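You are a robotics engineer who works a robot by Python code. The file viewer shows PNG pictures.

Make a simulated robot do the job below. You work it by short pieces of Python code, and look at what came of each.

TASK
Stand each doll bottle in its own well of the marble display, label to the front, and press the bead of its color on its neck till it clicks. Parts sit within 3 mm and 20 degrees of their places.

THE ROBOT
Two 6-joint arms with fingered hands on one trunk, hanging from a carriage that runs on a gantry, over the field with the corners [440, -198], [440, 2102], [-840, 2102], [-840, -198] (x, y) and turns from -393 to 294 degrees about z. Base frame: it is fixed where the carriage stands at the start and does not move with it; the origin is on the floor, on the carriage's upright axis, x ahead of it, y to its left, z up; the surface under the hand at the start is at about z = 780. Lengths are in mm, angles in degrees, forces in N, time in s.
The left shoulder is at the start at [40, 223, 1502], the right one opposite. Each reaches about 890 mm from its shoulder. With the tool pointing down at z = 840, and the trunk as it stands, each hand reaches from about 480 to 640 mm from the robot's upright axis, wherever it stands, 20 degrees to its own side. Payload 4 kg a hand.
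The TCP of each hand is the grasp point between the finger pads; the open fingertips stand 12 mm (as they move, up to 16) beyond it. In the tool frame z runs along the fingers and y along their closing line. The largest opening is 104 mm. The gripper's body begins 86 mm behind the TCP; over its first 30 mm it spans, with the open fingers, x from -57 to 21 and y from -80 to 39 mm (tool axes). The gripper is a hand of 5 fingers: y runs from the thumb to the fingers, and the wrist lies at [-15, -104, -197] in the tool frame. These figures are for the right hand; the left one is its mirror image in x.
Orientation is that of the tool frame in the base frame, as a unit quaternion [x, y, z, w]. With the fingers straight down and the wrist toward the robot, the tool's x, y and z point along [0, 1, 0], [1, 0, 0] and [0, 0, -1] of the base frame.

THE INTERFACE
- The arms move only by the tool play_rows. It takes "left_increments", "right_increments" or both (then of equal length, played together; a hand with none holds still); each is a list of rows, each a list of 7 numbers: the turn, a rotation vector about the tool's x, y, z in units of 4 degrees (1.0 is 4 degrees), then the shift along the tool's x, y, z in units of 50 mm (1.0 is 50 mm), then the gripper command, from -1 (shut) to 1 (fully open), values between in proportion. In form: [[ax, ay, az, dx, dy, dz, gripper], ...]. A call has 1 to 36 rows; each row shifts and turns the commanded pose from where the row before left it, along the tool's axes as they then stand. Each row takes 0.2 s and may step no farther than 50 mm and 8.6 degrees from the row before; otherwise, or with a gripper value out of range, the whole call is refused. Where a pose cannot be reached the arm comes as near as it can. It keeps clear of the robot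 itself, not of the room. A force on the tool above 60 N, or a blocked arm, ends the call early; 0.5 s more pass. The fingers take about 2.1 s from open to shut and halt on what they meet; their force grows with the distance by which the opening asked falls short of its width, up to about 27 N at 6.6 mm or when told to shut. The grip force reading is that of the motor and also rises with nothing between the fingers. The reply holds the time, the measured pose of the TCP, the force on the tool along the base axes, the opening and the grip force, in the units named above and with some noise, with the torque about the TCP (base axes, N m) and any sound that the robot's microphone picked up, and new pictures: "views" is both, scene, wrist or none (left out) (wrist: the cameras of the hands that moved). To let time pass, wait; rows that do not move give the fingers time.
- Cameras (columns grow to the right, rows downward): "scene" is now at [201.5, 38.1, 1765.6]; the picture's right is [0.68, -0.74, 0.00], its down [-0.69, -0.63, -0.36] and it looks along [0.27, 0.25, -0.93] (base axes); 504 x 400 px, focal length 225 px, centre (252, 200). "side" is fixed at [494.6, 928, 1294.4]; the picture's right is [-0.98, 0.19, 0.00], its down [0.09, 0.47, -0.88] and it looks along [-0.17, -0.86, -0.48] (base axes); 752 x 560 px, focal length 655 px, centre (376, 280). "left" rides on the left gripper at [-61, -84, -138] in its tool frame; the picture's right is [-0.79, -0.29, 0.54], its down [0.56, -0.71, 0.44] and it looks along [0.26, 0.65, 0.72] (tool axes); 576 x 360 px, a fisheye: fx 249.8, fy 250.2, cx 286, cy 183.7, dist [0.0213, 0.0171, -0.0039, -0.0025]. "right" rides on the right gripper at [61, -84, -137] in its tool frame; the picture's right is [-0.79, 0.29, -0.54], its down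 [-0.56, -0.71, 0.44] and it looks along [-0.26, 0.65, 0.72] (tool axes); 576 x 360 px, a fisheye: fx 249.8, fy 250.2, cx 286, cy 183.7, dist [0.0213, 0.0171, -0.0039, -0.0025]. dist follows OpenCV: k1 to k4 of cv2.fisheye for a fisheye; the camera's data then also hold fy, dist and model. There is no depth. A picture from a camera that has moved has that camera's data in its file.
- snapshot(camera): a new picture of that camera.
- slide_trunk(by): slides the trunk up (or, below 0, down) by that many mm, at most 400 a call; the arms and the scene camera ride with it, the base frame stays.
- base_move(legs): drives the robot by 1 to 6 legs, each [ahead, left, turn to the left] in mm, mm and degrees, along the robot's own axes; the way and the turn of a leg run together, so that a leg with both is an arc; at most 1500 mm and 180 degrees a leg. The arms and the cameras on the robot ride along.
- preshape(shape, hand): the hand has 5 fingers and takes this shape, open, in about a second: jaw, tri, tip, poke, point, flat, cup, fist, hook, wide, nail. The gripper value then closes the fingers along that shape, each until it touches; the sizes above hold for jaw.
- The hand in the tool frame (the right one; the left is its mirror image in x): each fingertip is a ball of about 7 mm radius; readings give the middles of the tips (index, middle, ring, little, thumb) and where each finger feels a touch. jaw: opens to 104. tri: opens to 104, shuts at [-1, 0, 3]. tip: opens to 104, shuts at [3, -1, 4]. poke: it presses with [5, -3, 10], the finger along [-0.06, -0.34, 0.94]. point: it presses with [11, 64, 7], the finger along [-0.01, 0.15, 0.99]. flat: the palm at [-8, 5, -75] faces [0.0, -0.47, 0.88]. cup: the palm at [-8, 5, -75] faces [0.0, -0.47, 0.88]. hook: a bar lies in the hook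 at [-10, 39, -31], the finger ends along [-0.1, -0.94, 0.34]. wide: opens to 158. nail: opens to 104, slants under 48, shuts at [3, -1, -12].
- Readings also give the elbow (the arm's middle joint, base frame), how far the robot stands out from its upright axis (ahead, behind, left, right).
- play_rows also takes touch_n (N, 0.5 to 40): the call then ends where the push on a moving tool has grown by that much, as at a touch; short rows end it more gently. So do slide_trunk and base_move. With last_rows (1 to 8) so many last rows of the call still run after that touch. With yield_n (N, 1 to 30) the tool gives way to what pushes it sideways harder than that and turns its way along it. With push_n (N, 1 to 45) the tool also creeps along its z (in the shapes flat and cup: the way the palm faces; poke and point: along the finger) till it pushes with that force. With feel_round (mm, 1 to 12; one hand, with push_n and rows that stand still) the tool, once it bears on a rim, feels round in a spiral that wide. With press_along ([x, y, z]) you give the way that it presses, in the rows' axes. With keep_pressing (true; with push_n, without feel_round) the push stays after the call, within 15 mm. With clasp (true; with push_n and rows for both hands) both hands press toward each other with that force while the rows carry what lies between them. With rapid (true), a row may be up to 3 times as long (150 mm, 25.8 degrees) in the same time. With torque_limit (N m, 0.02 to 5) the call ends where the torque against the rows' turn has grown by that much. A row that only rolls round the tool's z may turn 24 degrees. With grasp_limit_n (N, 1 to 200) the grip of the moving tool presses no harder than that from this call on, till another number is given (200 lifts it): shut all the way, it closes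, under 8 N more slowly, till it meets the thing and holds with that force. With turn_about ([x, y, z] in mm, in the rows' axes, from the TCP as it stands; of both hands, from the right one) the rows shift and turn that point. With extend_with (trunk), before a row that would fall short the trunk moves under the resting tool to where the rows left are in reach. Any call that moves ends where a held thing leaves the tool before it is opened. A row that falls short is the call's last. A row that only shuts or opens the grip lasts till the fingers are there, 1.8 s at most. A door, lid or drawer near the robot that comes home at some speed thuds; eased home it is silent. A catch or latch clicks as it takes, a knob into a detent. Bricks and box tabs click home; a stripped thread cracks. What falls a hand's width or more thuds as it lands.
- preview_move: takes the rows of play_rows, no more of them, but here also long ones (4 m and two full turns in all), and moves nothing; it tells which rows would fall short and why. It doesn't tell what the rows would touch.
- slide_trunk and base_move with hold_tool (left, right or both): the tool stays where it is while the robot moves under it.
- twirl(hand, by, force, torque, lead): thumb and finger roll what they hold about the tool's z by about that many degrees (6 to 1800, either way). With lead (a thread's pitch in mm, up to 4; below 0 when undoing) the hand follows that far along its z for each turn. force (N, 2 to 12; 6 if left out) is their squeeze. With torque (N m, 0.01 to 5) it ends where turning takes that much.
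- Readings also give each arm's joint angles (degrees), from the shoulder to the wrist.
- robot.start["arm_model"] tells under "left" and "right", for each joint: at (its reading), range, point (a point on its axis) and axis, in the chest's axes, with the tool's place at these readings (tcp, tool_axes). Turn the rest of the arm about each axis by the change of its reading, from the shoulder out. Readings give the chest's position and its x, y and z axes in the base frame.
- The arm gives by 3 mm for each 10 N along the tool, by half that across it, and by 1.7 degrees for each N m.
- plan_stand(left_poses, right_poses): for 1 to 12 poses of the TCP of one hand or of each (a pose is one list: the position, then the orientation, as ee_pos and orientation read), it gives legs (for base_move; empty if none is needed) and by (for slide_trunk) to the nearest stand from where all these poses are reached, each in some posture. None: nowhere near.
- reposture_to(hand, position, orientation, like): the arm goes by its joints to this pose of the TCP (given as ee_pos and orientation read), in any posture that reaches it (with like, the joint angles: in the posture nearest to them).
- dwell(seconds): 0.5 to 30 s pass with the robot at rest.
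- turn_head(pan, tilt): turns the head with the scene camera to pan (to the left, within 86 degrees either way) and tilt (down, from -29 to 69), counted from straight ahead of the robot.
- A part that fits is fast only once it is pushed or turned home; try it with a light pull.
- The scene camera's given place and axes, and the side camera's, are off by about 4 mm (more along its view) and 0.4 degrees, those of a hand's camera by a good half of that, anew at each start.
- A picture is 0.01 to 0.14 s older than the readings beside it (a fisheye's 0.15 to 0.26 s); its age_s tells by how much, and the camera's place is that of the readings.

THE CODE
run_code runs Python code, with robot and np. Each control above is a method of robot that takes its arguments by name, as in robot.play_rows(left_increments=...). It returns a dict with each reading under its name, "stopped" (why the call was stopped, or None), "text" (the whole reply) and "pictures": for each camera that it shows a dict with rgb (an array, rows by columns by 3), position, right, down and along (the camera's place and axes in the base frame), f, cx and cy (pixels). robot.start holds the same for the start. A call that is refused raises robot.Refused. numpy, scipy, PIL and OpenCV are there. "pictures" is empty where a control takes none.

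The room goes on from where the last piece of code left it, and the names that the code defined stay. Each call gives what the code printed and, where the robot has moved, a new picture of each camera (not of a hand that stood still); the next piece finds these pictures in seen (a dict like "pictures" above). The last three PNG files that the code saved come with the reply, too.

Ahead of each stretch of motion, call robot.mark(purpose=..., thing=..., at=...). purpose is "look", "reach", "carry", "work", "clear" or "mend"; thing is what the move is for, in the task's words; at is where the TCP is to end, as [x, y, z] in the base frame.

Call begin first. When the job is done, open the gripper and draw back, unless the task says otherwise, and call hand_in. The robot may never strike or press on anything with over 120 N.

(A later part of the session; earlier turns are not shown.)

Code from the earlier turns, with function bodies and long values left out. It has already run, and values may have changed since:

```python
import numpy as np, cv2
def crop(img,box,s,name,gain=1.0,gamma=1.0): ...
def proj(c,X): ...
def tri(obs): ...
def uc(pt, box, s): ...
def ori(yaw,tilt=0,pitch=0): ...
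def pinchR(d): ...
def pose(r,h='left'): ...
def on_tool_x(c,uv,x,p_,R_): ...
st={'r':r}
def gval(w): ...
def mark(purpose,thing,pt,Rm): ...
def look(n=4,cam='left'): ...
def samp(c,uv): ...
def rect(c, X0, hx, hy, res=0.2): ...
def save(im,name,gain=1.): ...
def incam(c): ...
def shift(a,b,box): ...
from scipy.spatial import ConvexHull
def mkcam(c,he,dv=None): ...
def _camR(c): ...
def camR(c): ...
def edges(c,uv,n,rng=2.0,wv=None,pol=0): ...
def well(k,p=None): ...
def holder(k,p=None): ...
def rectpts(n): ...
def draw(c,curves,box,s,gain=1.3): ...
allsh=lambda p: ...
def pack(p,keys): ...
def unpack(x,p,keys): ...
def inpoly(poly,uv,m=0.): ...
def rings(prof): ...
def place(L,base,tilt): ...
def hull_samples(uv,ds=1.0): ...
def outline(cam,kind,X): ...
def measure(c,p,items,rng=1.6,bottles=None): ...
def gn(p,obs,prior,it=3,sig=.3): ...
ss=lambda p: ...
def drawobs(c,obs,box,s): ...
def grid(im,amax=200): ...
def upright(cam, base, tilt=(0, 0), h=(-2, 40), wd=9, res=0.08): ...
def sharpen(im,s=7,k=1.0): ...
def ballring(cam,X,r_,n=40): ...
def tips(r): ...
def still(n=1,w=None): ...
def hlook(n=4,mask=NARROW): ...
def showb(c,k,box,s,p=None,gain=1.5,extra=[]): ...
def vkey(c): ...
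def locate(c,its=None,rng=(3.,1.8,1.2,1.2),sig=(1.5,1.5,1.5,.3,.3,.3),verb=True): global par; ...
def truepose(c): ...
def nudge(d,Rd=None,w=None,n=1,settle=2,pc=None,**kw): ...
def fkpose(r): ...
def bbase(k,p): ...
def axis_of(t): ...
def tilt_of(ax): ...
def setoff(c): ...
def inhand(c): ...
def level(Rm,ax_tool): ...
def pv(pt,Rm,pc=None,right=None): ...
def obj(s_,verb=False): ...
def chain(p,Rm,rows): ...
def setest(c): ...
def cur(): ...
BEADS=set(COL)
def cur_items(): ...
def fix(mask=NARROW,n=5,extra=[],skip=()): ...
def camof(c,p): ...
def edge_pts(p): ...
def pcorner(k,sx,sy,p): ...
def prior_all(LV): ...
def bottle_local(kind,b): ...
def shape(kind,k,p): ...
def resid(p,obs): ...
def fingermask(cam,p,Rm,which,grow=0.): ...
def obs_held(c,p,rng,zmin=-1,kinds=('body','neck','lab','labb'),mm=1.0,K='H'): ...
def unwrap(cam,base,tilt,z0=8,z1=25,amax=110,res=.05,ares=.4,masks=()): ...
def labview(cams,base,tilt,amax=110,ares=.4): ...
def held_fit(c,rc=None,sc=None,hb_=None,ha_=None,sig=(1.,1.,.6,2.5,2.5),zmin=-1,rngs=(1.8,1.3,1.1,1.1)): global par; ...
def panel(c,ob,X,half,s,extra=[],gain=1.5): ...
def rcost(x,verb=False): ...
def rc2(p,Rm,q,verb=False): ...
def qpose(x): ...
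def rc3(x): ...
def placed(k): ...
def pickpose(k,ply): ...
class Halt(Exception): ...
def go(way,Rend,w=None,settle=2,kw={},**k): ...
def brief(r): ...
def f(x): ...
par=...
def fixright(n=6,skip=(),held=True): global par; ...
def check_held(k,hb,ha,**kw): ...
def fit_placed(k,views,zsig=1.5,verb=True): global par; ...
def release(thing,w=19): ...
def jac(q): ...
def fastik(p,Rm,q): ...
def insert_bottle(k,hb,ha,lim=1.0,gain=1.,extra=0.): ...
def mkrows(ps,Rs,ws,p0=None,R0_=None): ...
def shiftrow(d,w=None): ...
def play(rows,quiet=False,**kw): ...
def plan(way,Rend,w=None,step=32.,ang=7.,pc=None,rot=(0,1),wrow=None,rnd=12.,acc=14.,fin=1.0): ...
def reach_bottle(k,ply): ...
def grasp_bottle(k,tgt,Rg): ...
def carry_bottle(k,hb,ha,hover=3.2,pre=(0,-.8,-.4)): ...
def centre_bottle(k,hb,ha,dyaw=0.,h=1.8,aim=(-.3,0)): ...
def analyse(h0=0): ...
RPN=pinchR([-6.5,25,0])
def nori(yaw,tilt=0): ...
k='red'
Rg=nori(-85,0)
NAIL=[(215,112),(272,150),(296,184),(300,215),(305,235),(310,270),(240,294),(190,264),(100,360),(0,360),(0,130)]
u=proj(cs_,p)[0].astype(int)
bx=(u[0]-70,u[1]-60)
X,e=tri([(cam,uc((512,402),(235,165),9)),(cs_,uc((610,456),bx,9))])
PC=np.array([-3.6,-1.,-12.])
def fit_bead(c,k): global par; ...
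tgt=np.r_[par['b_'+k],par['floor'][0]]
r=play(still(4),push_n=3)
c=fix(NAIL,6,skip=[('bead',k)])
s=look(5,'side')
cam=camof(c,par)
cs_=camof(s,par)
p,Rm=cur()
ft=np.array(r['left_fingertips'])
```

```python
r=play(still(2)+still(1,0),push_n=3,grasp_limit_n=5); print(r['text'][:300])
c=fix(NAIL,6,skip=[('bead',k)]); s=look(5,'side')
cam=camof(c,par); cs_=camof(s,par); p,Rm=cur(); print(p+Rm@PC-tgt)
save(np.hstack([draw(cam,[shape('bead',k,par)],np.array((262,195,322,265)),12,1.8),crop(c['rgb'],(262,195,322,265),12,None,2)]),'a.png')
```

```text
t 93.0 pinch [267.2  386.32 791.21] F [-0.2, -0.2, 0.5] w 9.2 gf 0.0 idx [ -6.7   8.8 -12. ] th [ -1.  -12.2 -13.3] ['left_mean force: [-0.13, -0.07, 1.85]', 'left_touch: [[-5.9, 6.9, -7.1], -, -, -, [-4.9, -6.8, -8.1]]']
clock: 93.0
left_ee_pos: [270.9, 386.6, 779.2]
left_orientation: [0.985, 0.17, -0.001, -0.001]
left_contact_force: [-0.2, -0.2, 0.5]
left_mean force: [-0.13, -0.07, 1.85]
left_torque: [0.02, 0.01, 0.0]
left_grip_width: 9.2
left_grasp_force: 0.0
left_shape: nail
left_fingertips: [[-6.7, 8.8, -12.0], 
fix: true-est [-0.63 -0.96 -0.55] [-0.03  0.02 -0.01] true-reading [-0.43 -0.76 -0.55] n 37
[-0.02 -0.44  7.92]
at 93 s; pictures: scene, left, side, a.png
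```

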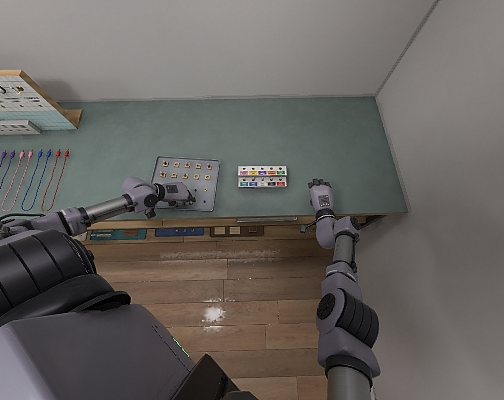

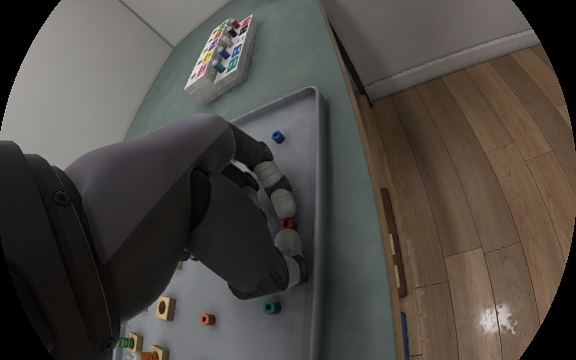

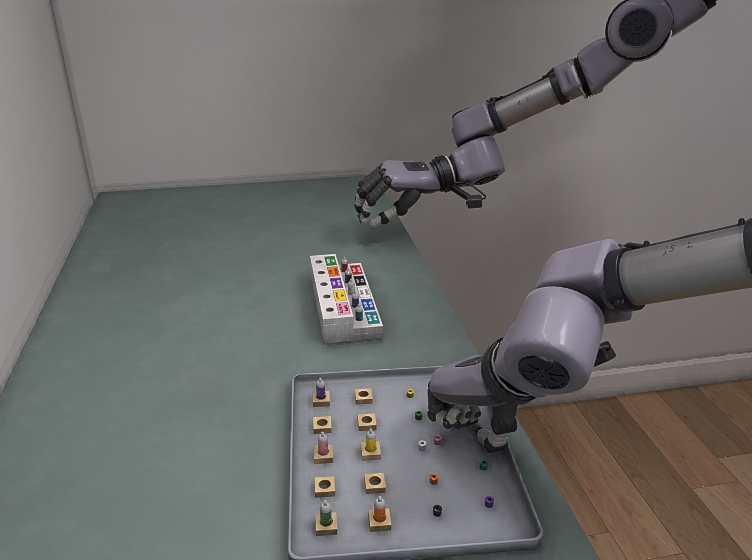

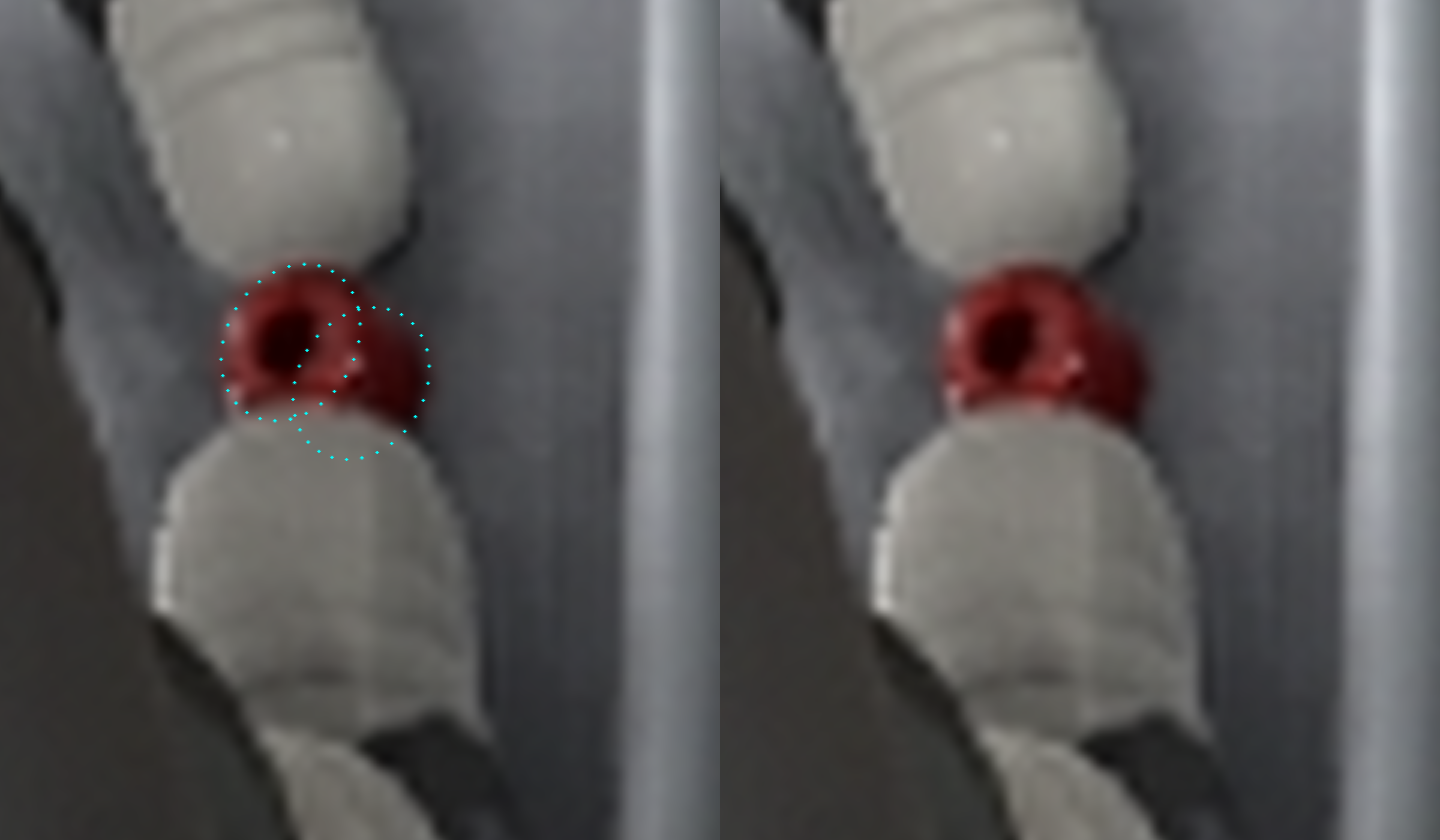

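```python
r=play(still(3,0),push_n=3,grasp_limit_n=5)
c=fix(NAIL,6,skip=[('bead',k)]); s=look(5,'side')
cam=camof(c,par); cs_=camof(s,par); p,Rm=cur(); print(p+Rm@PC-tgt)
save(np.hstack([draw(cam,[shape('bead',k,par)],np.array((262,195,322,265)),12,1.8),crop(c['rgb'],(262,195,322,265),12,None,2)]),'a.png')
```

```text
t 94.2 pinch [267.4  386.72 790.61] F [-1.0, 0.5, 3.6] w 4.6 gf 4.7 idx [ -6.9   6.4 -12. ] th [  0.  -12.3 -14. ] ['left_mean force: [-0.35, 0.03, 2.27]', 'left_touch: [[-4.9, 3.1, -8.6], -, -, -, [-3.9, -7.6, -10.2]]']
fix: true-est [-0.93 -1.38 -0.28] [-0.03 -0.   -0.01] true-reading [-0.73 -1.18 -0.28] n 33
[-0.12 -0.45  7.59]
at 94 s; pictures: scene, side, a.png
```

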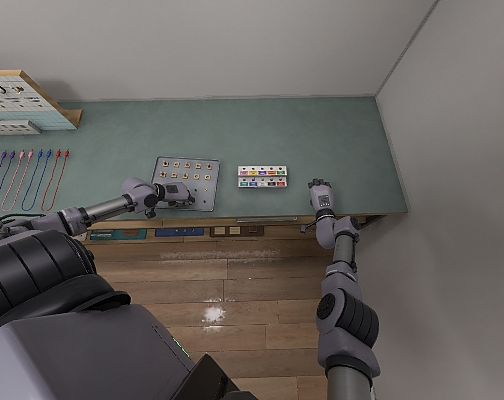

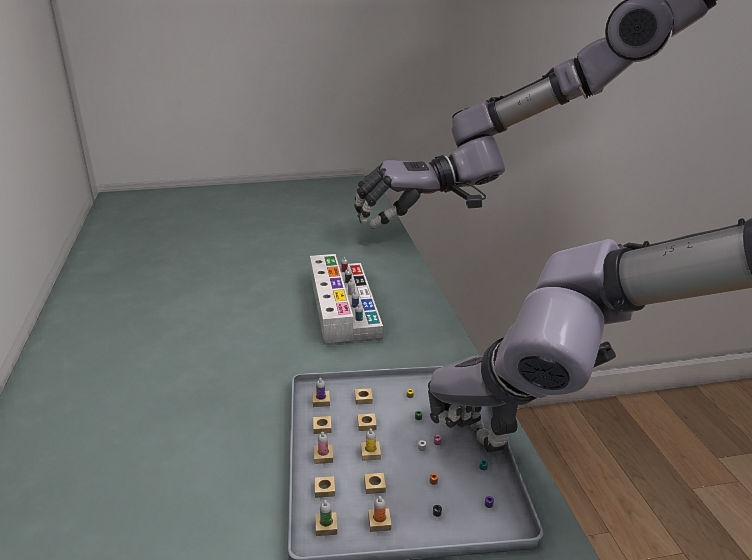

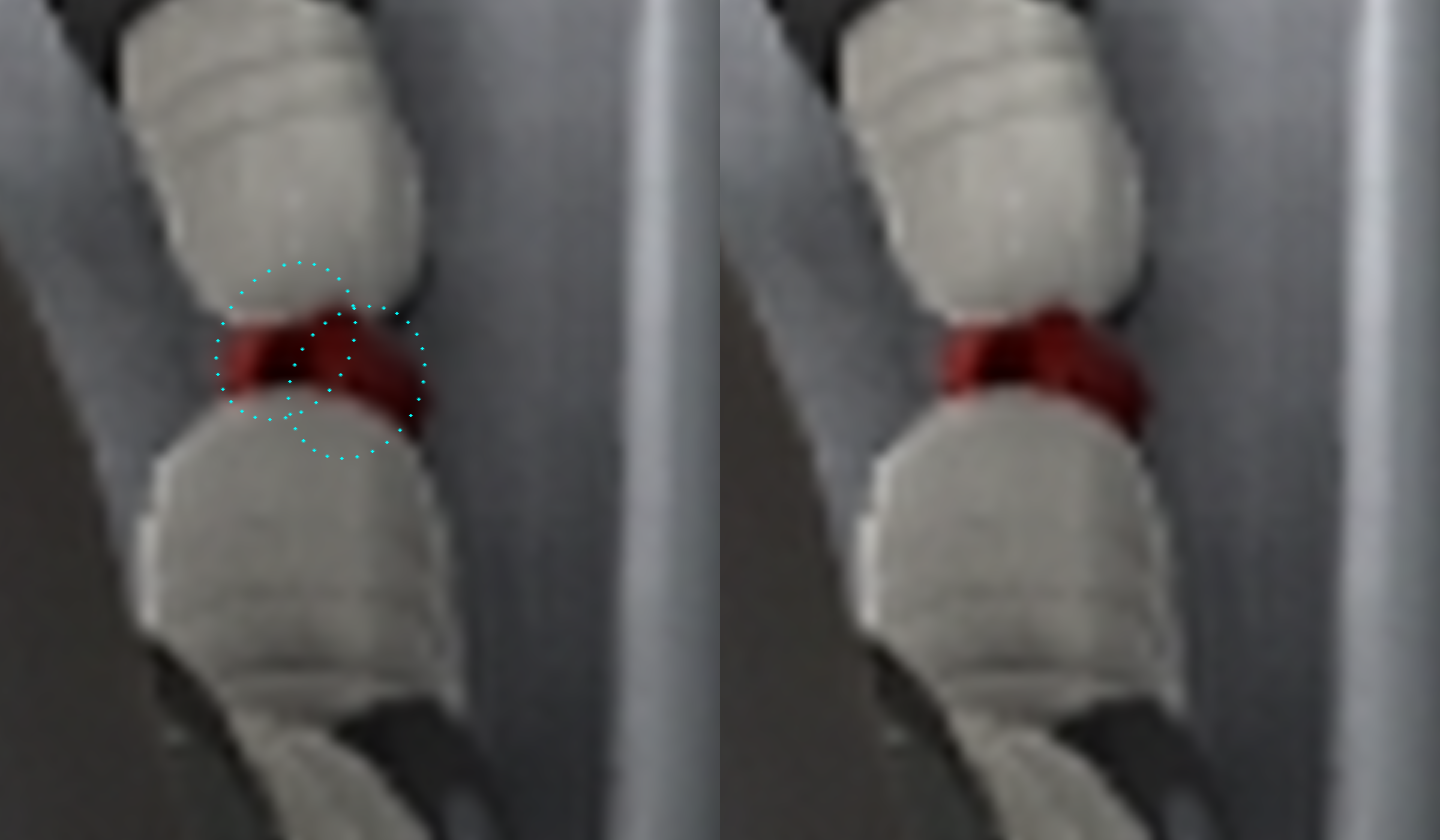

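```python
BEADS.discard(k); p,Rm=cur()
bb=Rm.T@(tgt+[0,.8,0]-p)+[0,0,.6]; print(bb)
def necktop(k): 
    b_,t_=bbase(k,par); return b_+par['bot'][4]*axis_of(t_)
Rp=nori(-68,0); nt=necktop(k); print(nt)
mark("carry","red bead",nt+[0,0,3],Rp)
r=play([shiftrow((0,0,4)),shiftrow((0,0,8)),shiftrow((0,0,8))]+still(1))
c=hlook(4,NAIL)
save(crop(c['rgb'],(262,195,322,265),12,None,2),'a.png')
```

```text
[-3.06 -2.13 -3.81]
[361.29 -11.08 825.5 ]
t 95.3 pinch [267.2  386.42 808.81] F [0.2, -1.2, -0.2] w 4.4 gf 4.7 idx [ -6.9   6.4 -12. ] th [  0.  -12.3 -14. ] ['left_touch: [[-3.3, 2.1, -10.9], -, -, -, [-2.6, -5.8, -11.8]]']
at 95 s; pictures: scene, left, side, a.png
```

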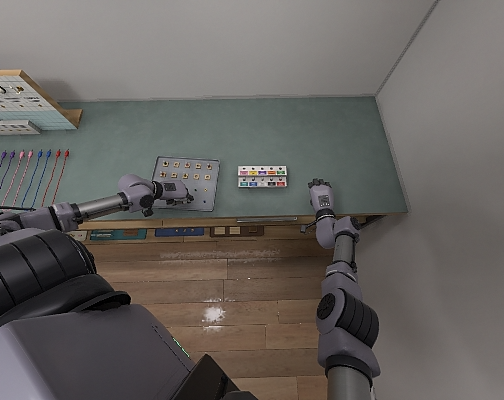

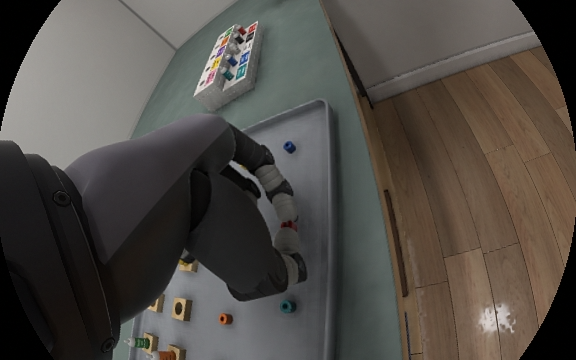

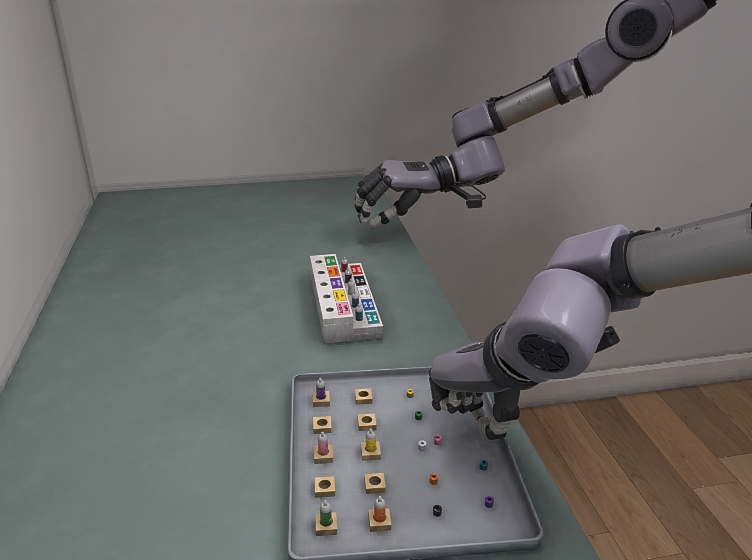

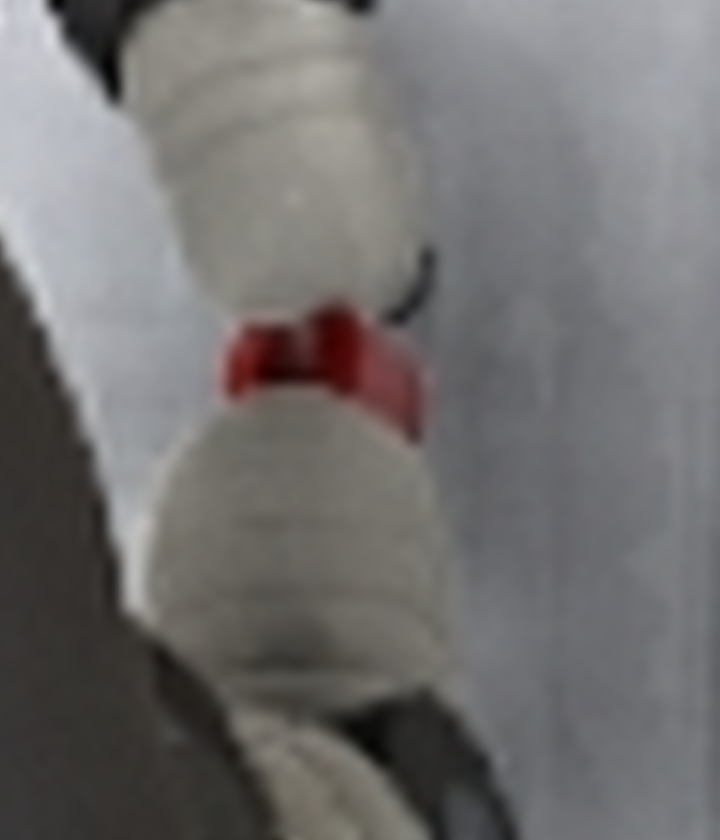

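```python
p,Rm=cur(); b0=p+Rm@bb
r=go([b0+[0,0,22]+[6,-25,12],nt+[0,0,26],nt+[0,0,6]],Rp,pc=bb,rot=(0,.8),rnd=12,step=45,fin=.8,settle=3)
NHELD=[(215,112),(272,150),(292,184),(299,215),(301,240),(308,265),(308,283),(240,300),(190,264),(100,360),(0,360),(0,130)]
def fingermask(cam,p,Rm,which,grow=0.):
    if st['r']['left_shape']=='nail':
        chainpts={'th':[((0,-11,-13),7.6),((-1,-31,-22),10),((-1,-40,-54),13)],'ix':[((-7,6.4,-11),6.8),((-8,20,-16),8.5),((-9,30,-40),9.5)]}[which]
    else: chainpts={'th':[((0,-10,2.7),8.2),((0,-24,-12),10),((0,-36,-45),13)],'ix':[((-6.3,8.5,4.3),7.2),((-7,21,-6),8.5),((-9,33,-30),9.5)]}[which]
    out=[]
    for (a_,ra),(b_,rb) in zip(chainpts[:-1],chainpts[1:]):
        uv=proj(cam,np.r_[ballring(cam,p+Rm@a_,ra+grow),ballring(cam,p+Rm@b_,rb+grow)]); out.append(uv[ConvexHull(uv).vertices])
    return out
c=fix(NHELD,8); rc=fixright(8); s=look(6,'side')
p,Rm=cur(); b0=p+Rm@bb; print(b0-nt)
def beadcurves(b0,t=(0,0)): return [place(rings([(4.45,.5),(4.45,7.4),(2,7.9)]),b0,t)]
def neckcurves(k): return [shape('neck',k,par)[-28:],shape('lab',k,par)]
im=np.hstack([panel(x,[],b0,20,15,beadcurves(b0)+neckcurves(k),gain=g_) for x,g_ in ((c,1.9),(rc,1.5),(s,1.3))])
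im2=np.hstack([panel(x,[],b0,20,15,gain=g_) for x,g_ in ((c,1.9),(rc,1.5),(s,1.3))])
save(np.vstack([im,im2]),'a.png')
```

```text
t 99.2 pinch [362.55 -12.01 837.39] F [-0.2, 0.2, -0.1] w 3.9 gf 5.0 idx [ -6.9   6.4 -12. ] th [  0.  -12.3 -14. ] ['left_mean force: [-0.06, 0.24, -0.21]', 'left_touch: [[-5.3, 2.0, -11.4], -, -, -, [-1.9, -6.0, -13.4]]']
   rows 19 reading-est [ 1.08  0.27 -2.29]
fix: true-est [ 2.03 -0.13 -1.81] [-0.15 -0.33 -0.06] true-reading [ 0.95 -0.39  0.48] n 12
right cam moved [-0.02 -0.08  0.09  0.   -0.   -0.  ] 0.19
[ 2.01 -0.11  4.16]
at 99 s; pictures: scene, left, side, a.png
```

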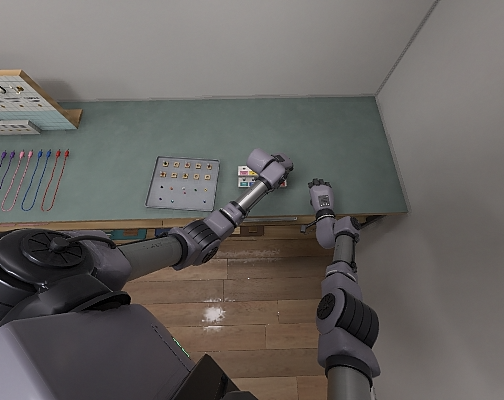

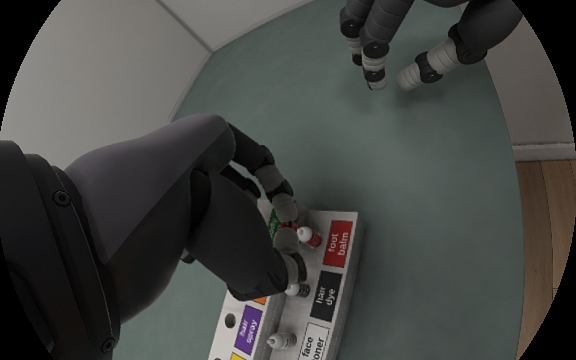

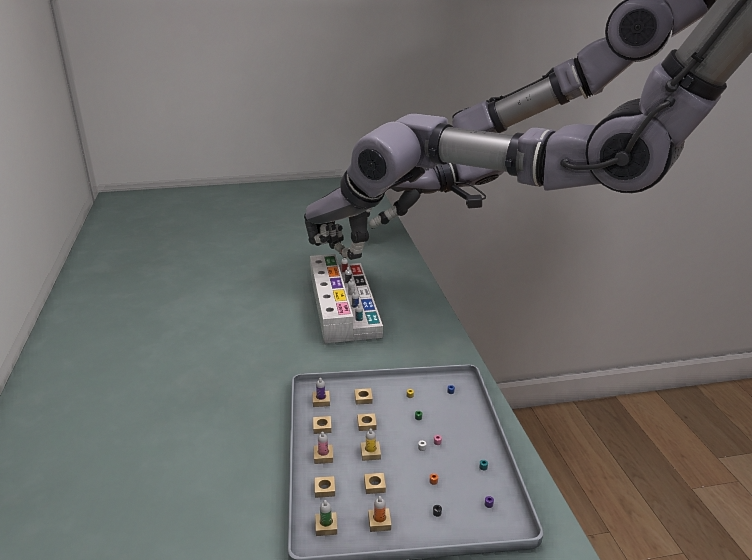

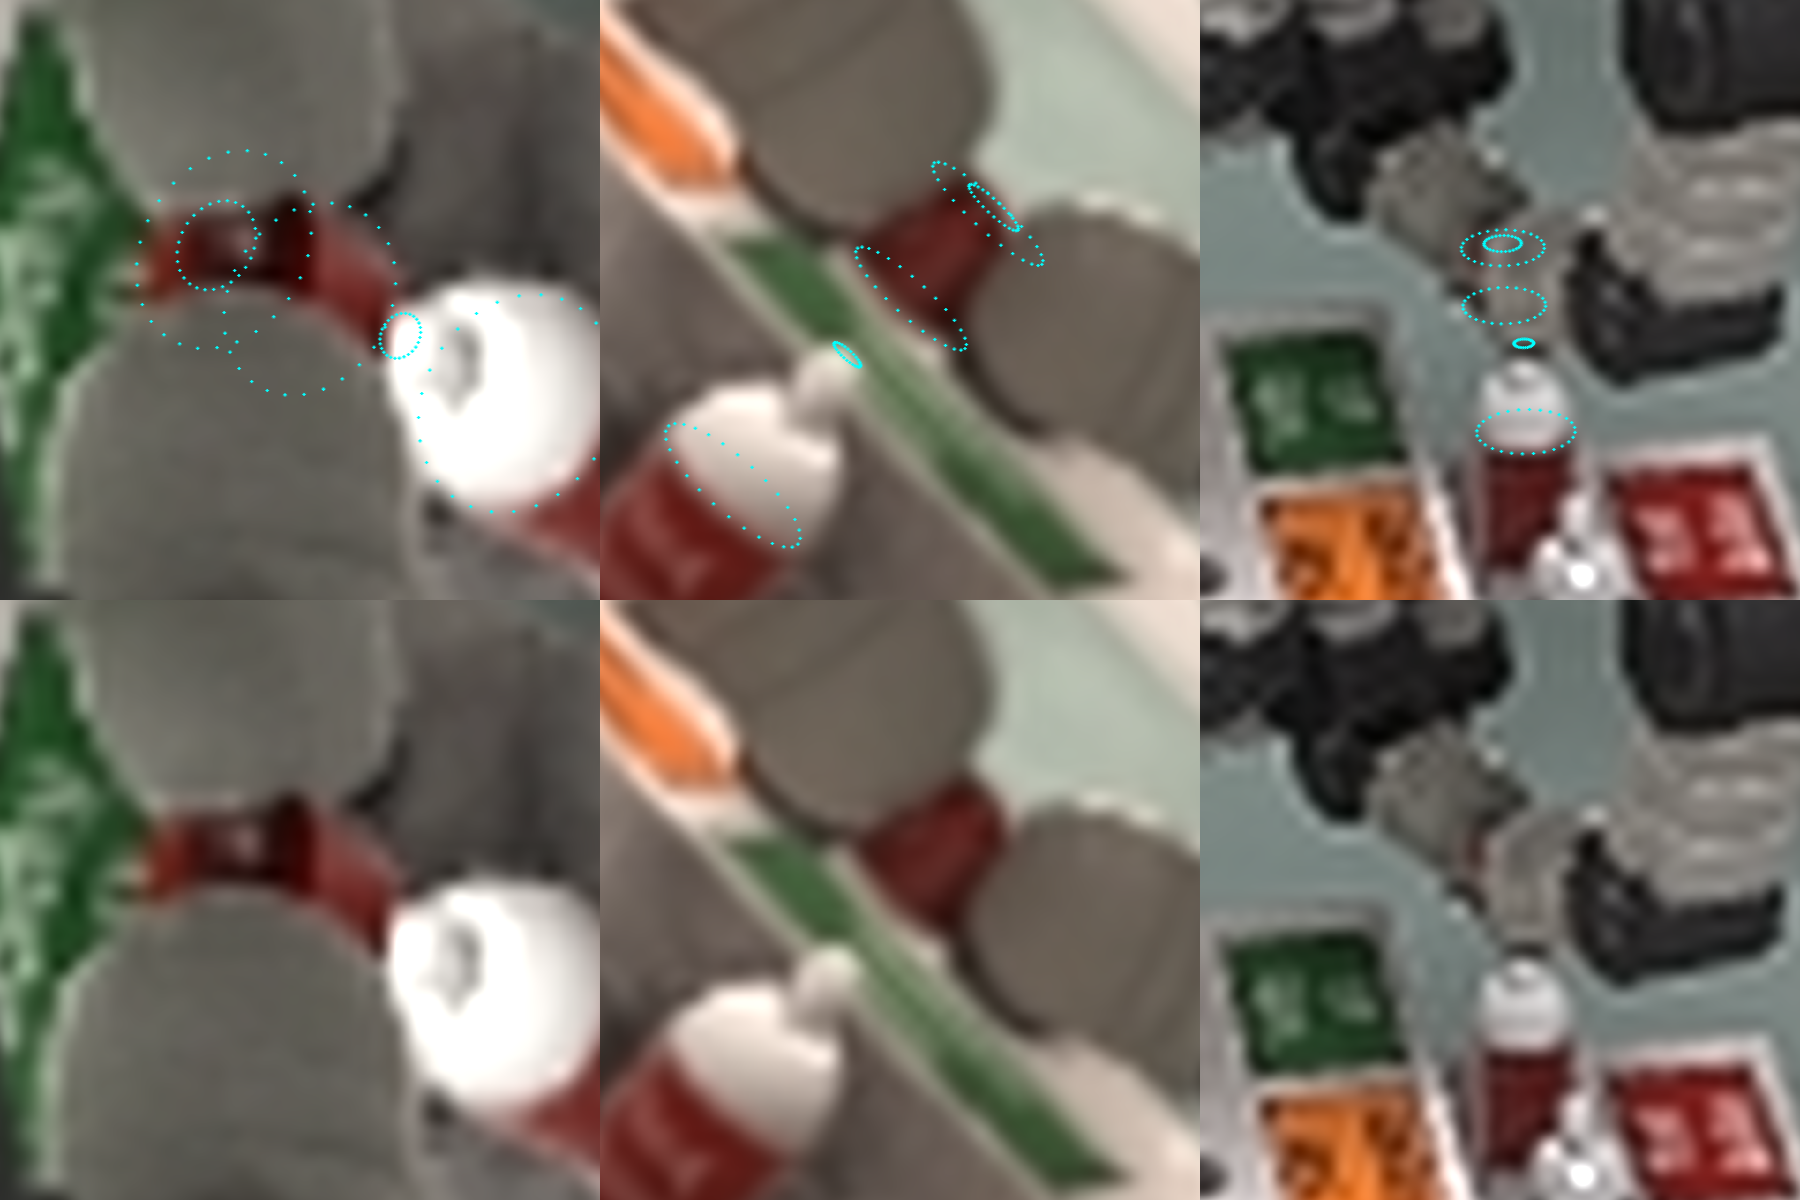

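```python
def upv(cam,mid,half=11,res=.036,curves=(),gain=1.5,gamma=1.):
    v=cam['position']-mid; v/=np.linalg.norm(v); rt=np.cross([0,0,1.],v); rt/=np.linalg.norm(rt); up=np.cross(v,rt)
    A_,B_=np.meshgrid(np.arange(-half,half,res),np.arange(half,-half,-res))
    im=samp(cam,proj(cam,(mid+A_[...,None]*rt+B_[...,None]*up).reshape(-1,3))).reshape(*A_.shape,3)
    o=np.ascontiguousarray((255*np.clip(im*gain/255,0,1)**gamma).astype(np.uint8)); D=np.linalg.norm(cam['position']-mid)
    for ci,X in enumerate(curves):
        d=X-mid; sc=D/(D-d@v)
        for a_,b_ in zip(d@rt*sc,d@up*sc): cv2.circle(o,(int((a_+half)/res*16),int((half-b_)/res*16)),22,[(0,255,255),(255,255,0),(255,0,255)][ci%3],-1,cv2.LINE_AA,4)
    return o
def beadview(b0,t,cs,k,name='a.png',gains=(2.,1.5,1.3)):
    cu=beadcurves(b0,t)+[shape('neck',k,par)[-28:]]
    rows_=[np.hstack([upv(camof(x,par),b0+[0,0,1.5],curves=cv_,gain=g_,gamma=.85) for x,g_ in zip(cs,gains)]) for cv_ in (cu,())]
    save(np.vstack(rows_),name)
beadview(b0,(0,0),(c,rc,s),k)
for x in (c,rc,s):
    v=camof(x,par)['position']-b0; print(np.degrees(np.arctan2(-v[1],-v[0])),np.degrees(np.arcsin(v[2]/np.linalg.norm(v))))
```

```text
-20.240472868638445 52.372525968933346
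14.438856912201738 13.545162545466413
-97.99247525355004 26.092394559385205
at 99 s; pictures: a.png
```

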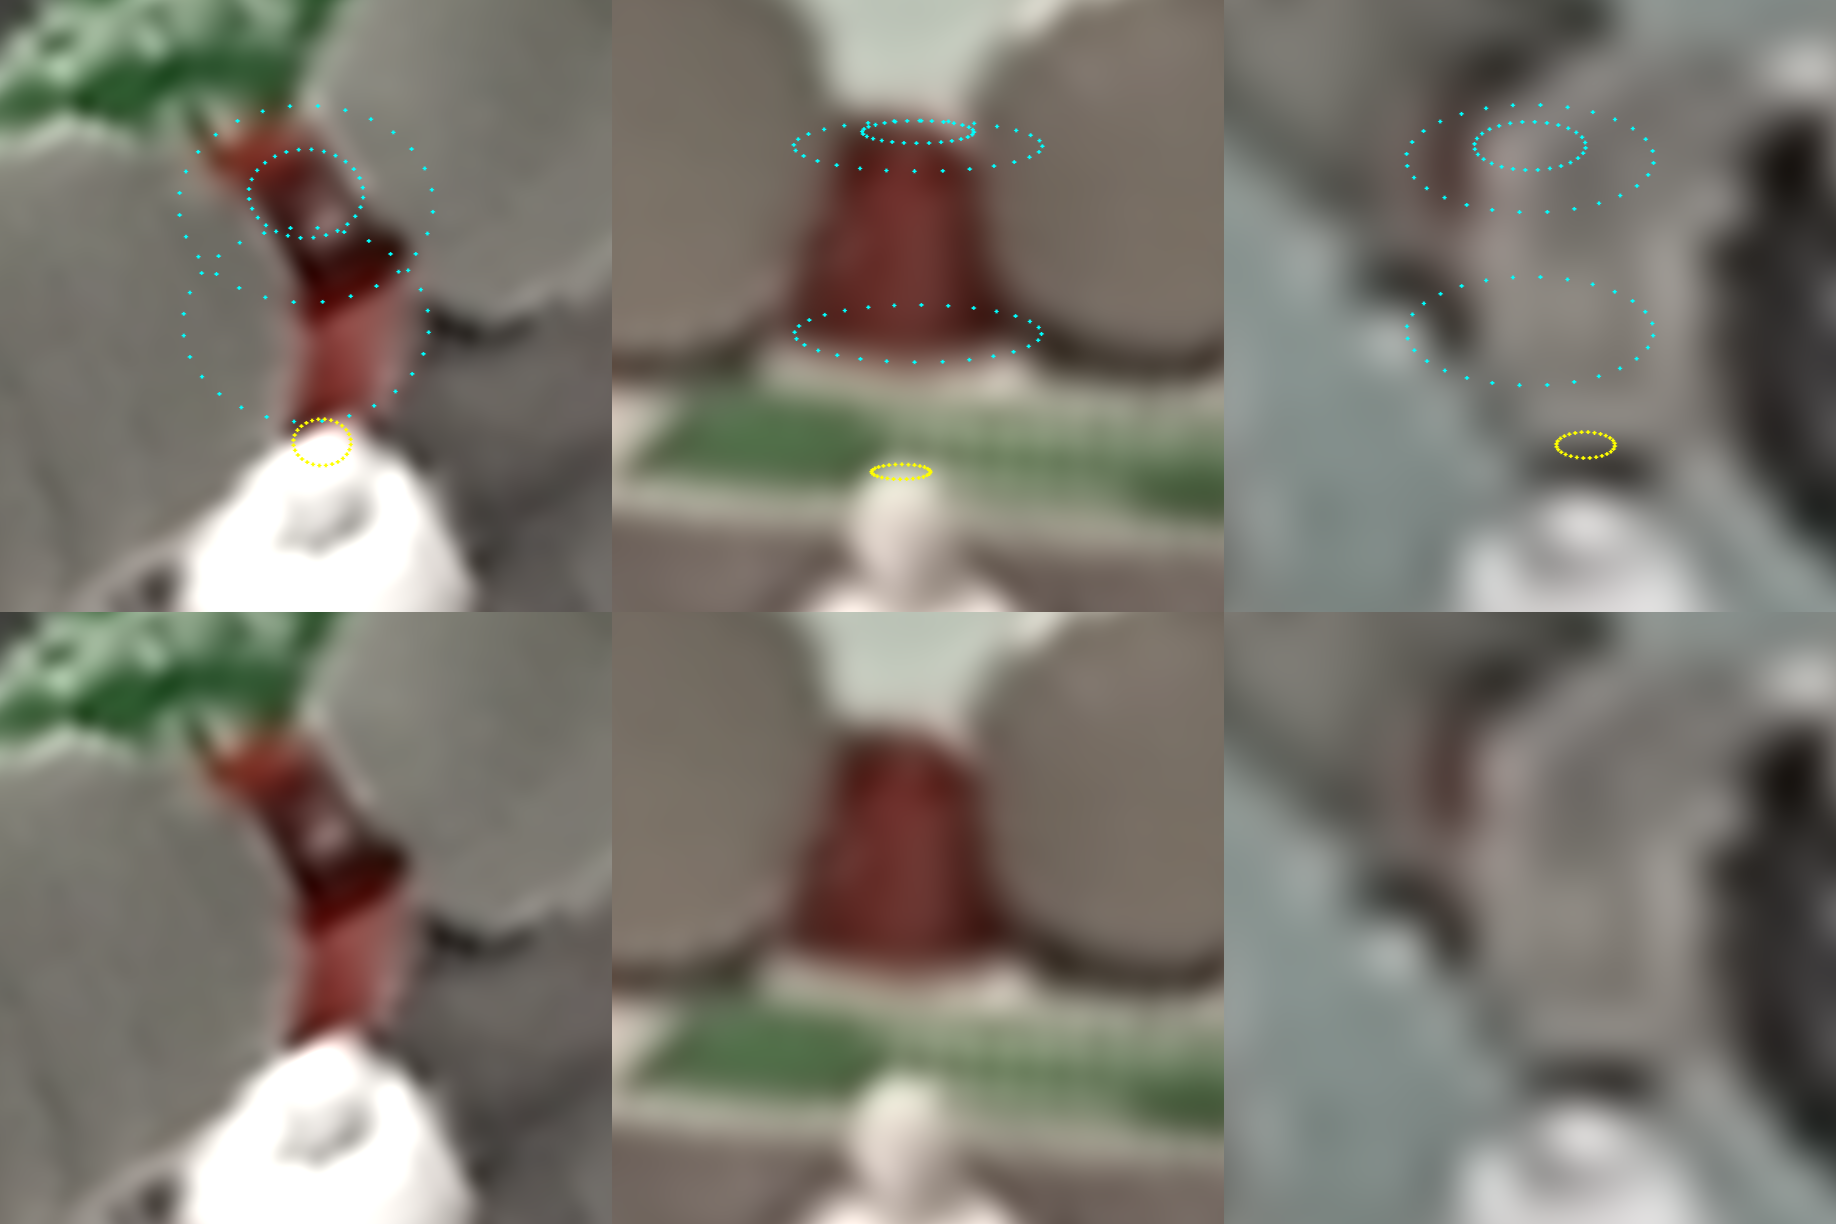

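```python
p,Rm=cur(); bb=bb+Rm.T@np.array([-.3,.45,0]); print(bb)
r=go([nt+[0,0,1.6]],Rm,pc=bb,step=2,fin=.5,settle=3)
c=fix(NHELD,8); rc=fixright(8); s=look(4,'side')
p,Rm=cur(); b0=p+Rm@bb; print('bead - neck',b0-nt)
beadview(b0,(0,0),(c,rc,s),k)
```

```text
[-3.03 -2.67 -3.82]
t 100.5 pinch [361.35 -12.11 836.79] F [0.3, 0.9, -0.4] w 3.9 gf 4.9 idx [ -6.9   6.4 -12. ] th [  0.  -12.3 -14. ] ['left_mean force: [0.19, 0.06, 0.02]', 'left_touch: [[-4.7, 2.5, -11.7], -, -, -, [-2.0, -6.6, -12.3]]']
   rows 6 reading-est [-0.44  0.63  1.49]
fix: true-est [0.28 0.38 0.32] [-0.02  0.05  0.01] true-reading [ 0.72 -0.25 -1.17] n 12
right cam moved [ 0.03  0.05 -0.01 -0.    0.    0.01] 0.18
bead - neck [0.28 0.38 1.93]
at 101 s; pictures: scene, side, a.png
```

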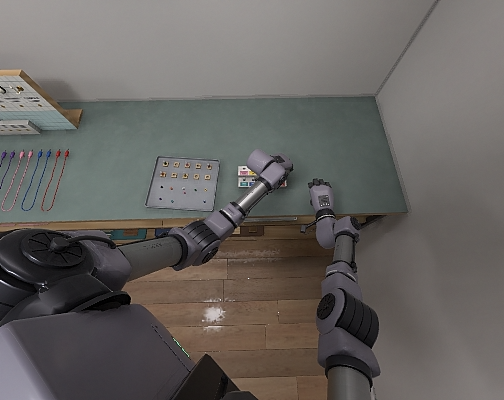

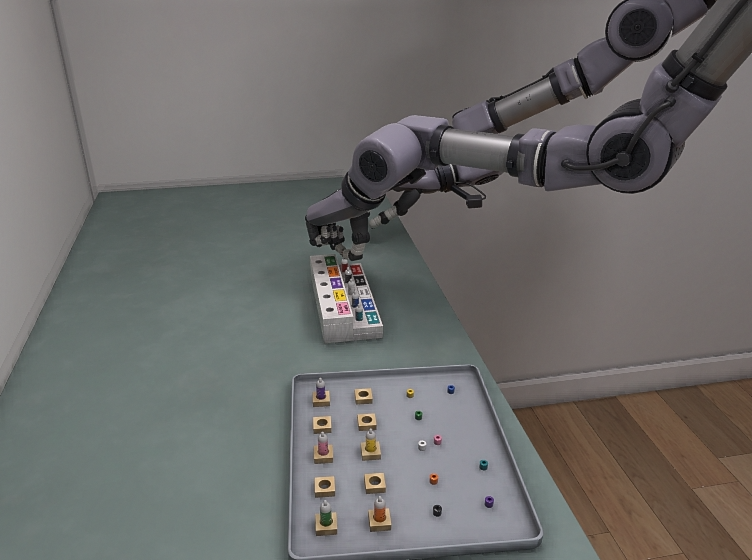

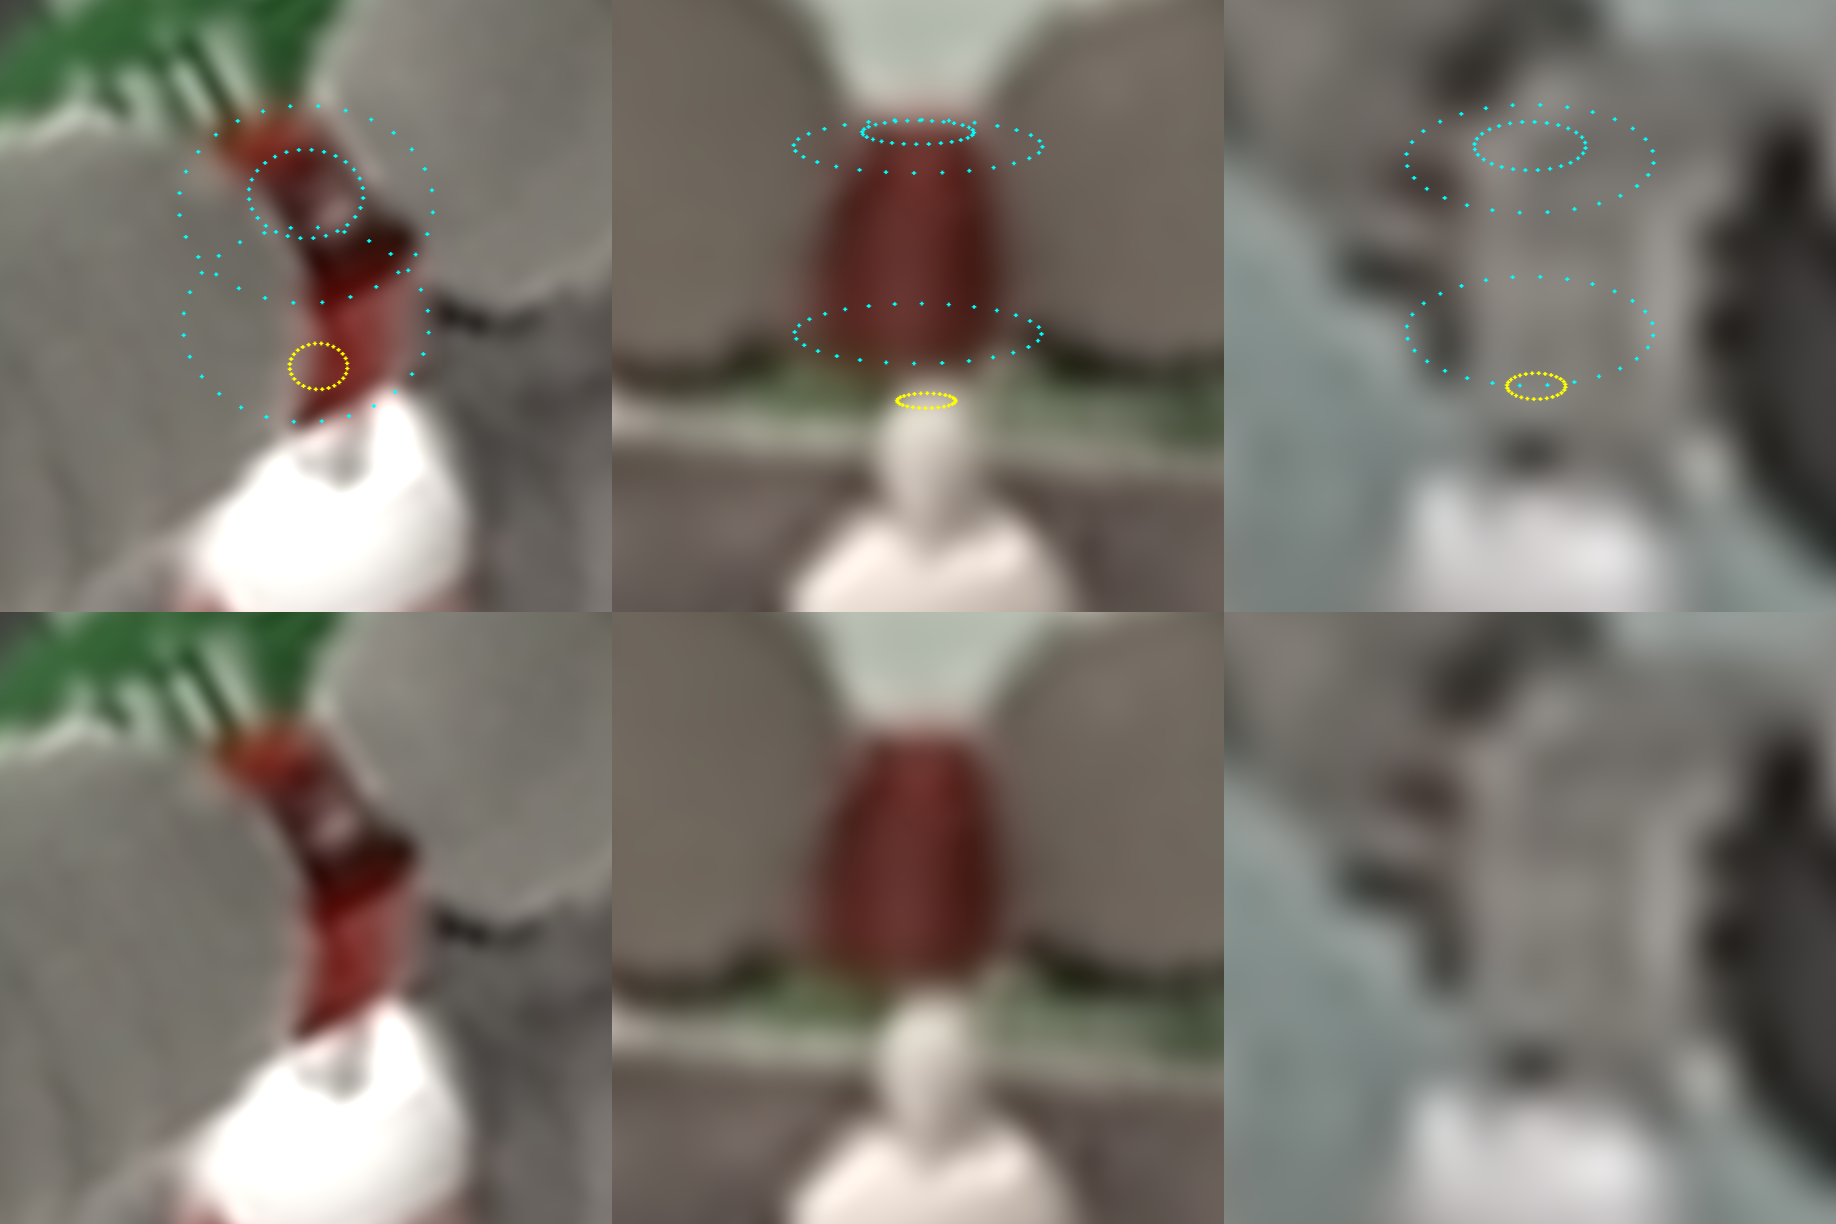

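```python
p,Rm=cur(); bb=bb+Rm.T@np.array([-.1,.75,0]); bt=Rm.T@axis_of((0,-6)); print(bb)
mark("work","red bead",nt+[0,0,3.5],Rm)
d=nt-(p+Rm@bb); print(d)
rows=[shiftrow((d[0]*.5,d[1]*.5,-.2)),shiftrow((d[0]*.3,d[1]*.3,-.4))]+[shiftrow((0,0,-1.))]*6+still(2)
r=play(rows,touch_n=2); print(r['text'][-300:])
c=fix(NHELD,6); rc=fixright(6); s=look(3,'side')
p,Rm=cur(); b0=p+Rm@bb; print('bead - neck',b0-nt)
beadview(b0,tilt_of(Rm@bt),(c,rc,s),k)
```

```text
[-2.67 -3.33 -3.82]
[-0.18 -1.13 -1.93]
t 102.7 pinch [361.35 -13.01 829.39] F [0.2, -0.3, 0.9] w 3.9 gf 4.7 idx [ -6.9   6.4 -12. ] th [  0.  -12.3 -14. ] ['left_mean force: [-0.28, -0.28, 0.54]', 'left_touch: [[-5.2, 2.0, -12.0], -, -, -, [-1.4, -5.3, -12.5]]']
ol's z of: [60.0, -90.0]
trunk travel left (down, up): [-637.0, 163.0]
robot x, y, heading: [-230.7, 234.8, -44.1]
stands out: [675.0, 94.0, 307.0, 291.0]
chest position: [-230.8, 236.0, 1383.8]
chest axes: [[0.7192, -0.6948, 0.0], [0.6948, 0.7192, 0.0], [0.0, 0.0, 1.0]]
head pan, tilt: [42.6, 68.8]
fix: true-est [ 0.26 -0.25  0.68] [ 0.03 -0.02  0.01] true-reading [ 0.83 -0.5   0.31] n 12
right cam moved [ 0.02  0.01  0.04 -0.    0.    0.01] 0.18
bead - neck [ 0.3  -0.02 -4.  ]
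at 103 s; pictures: scene, left, side, a.png
```

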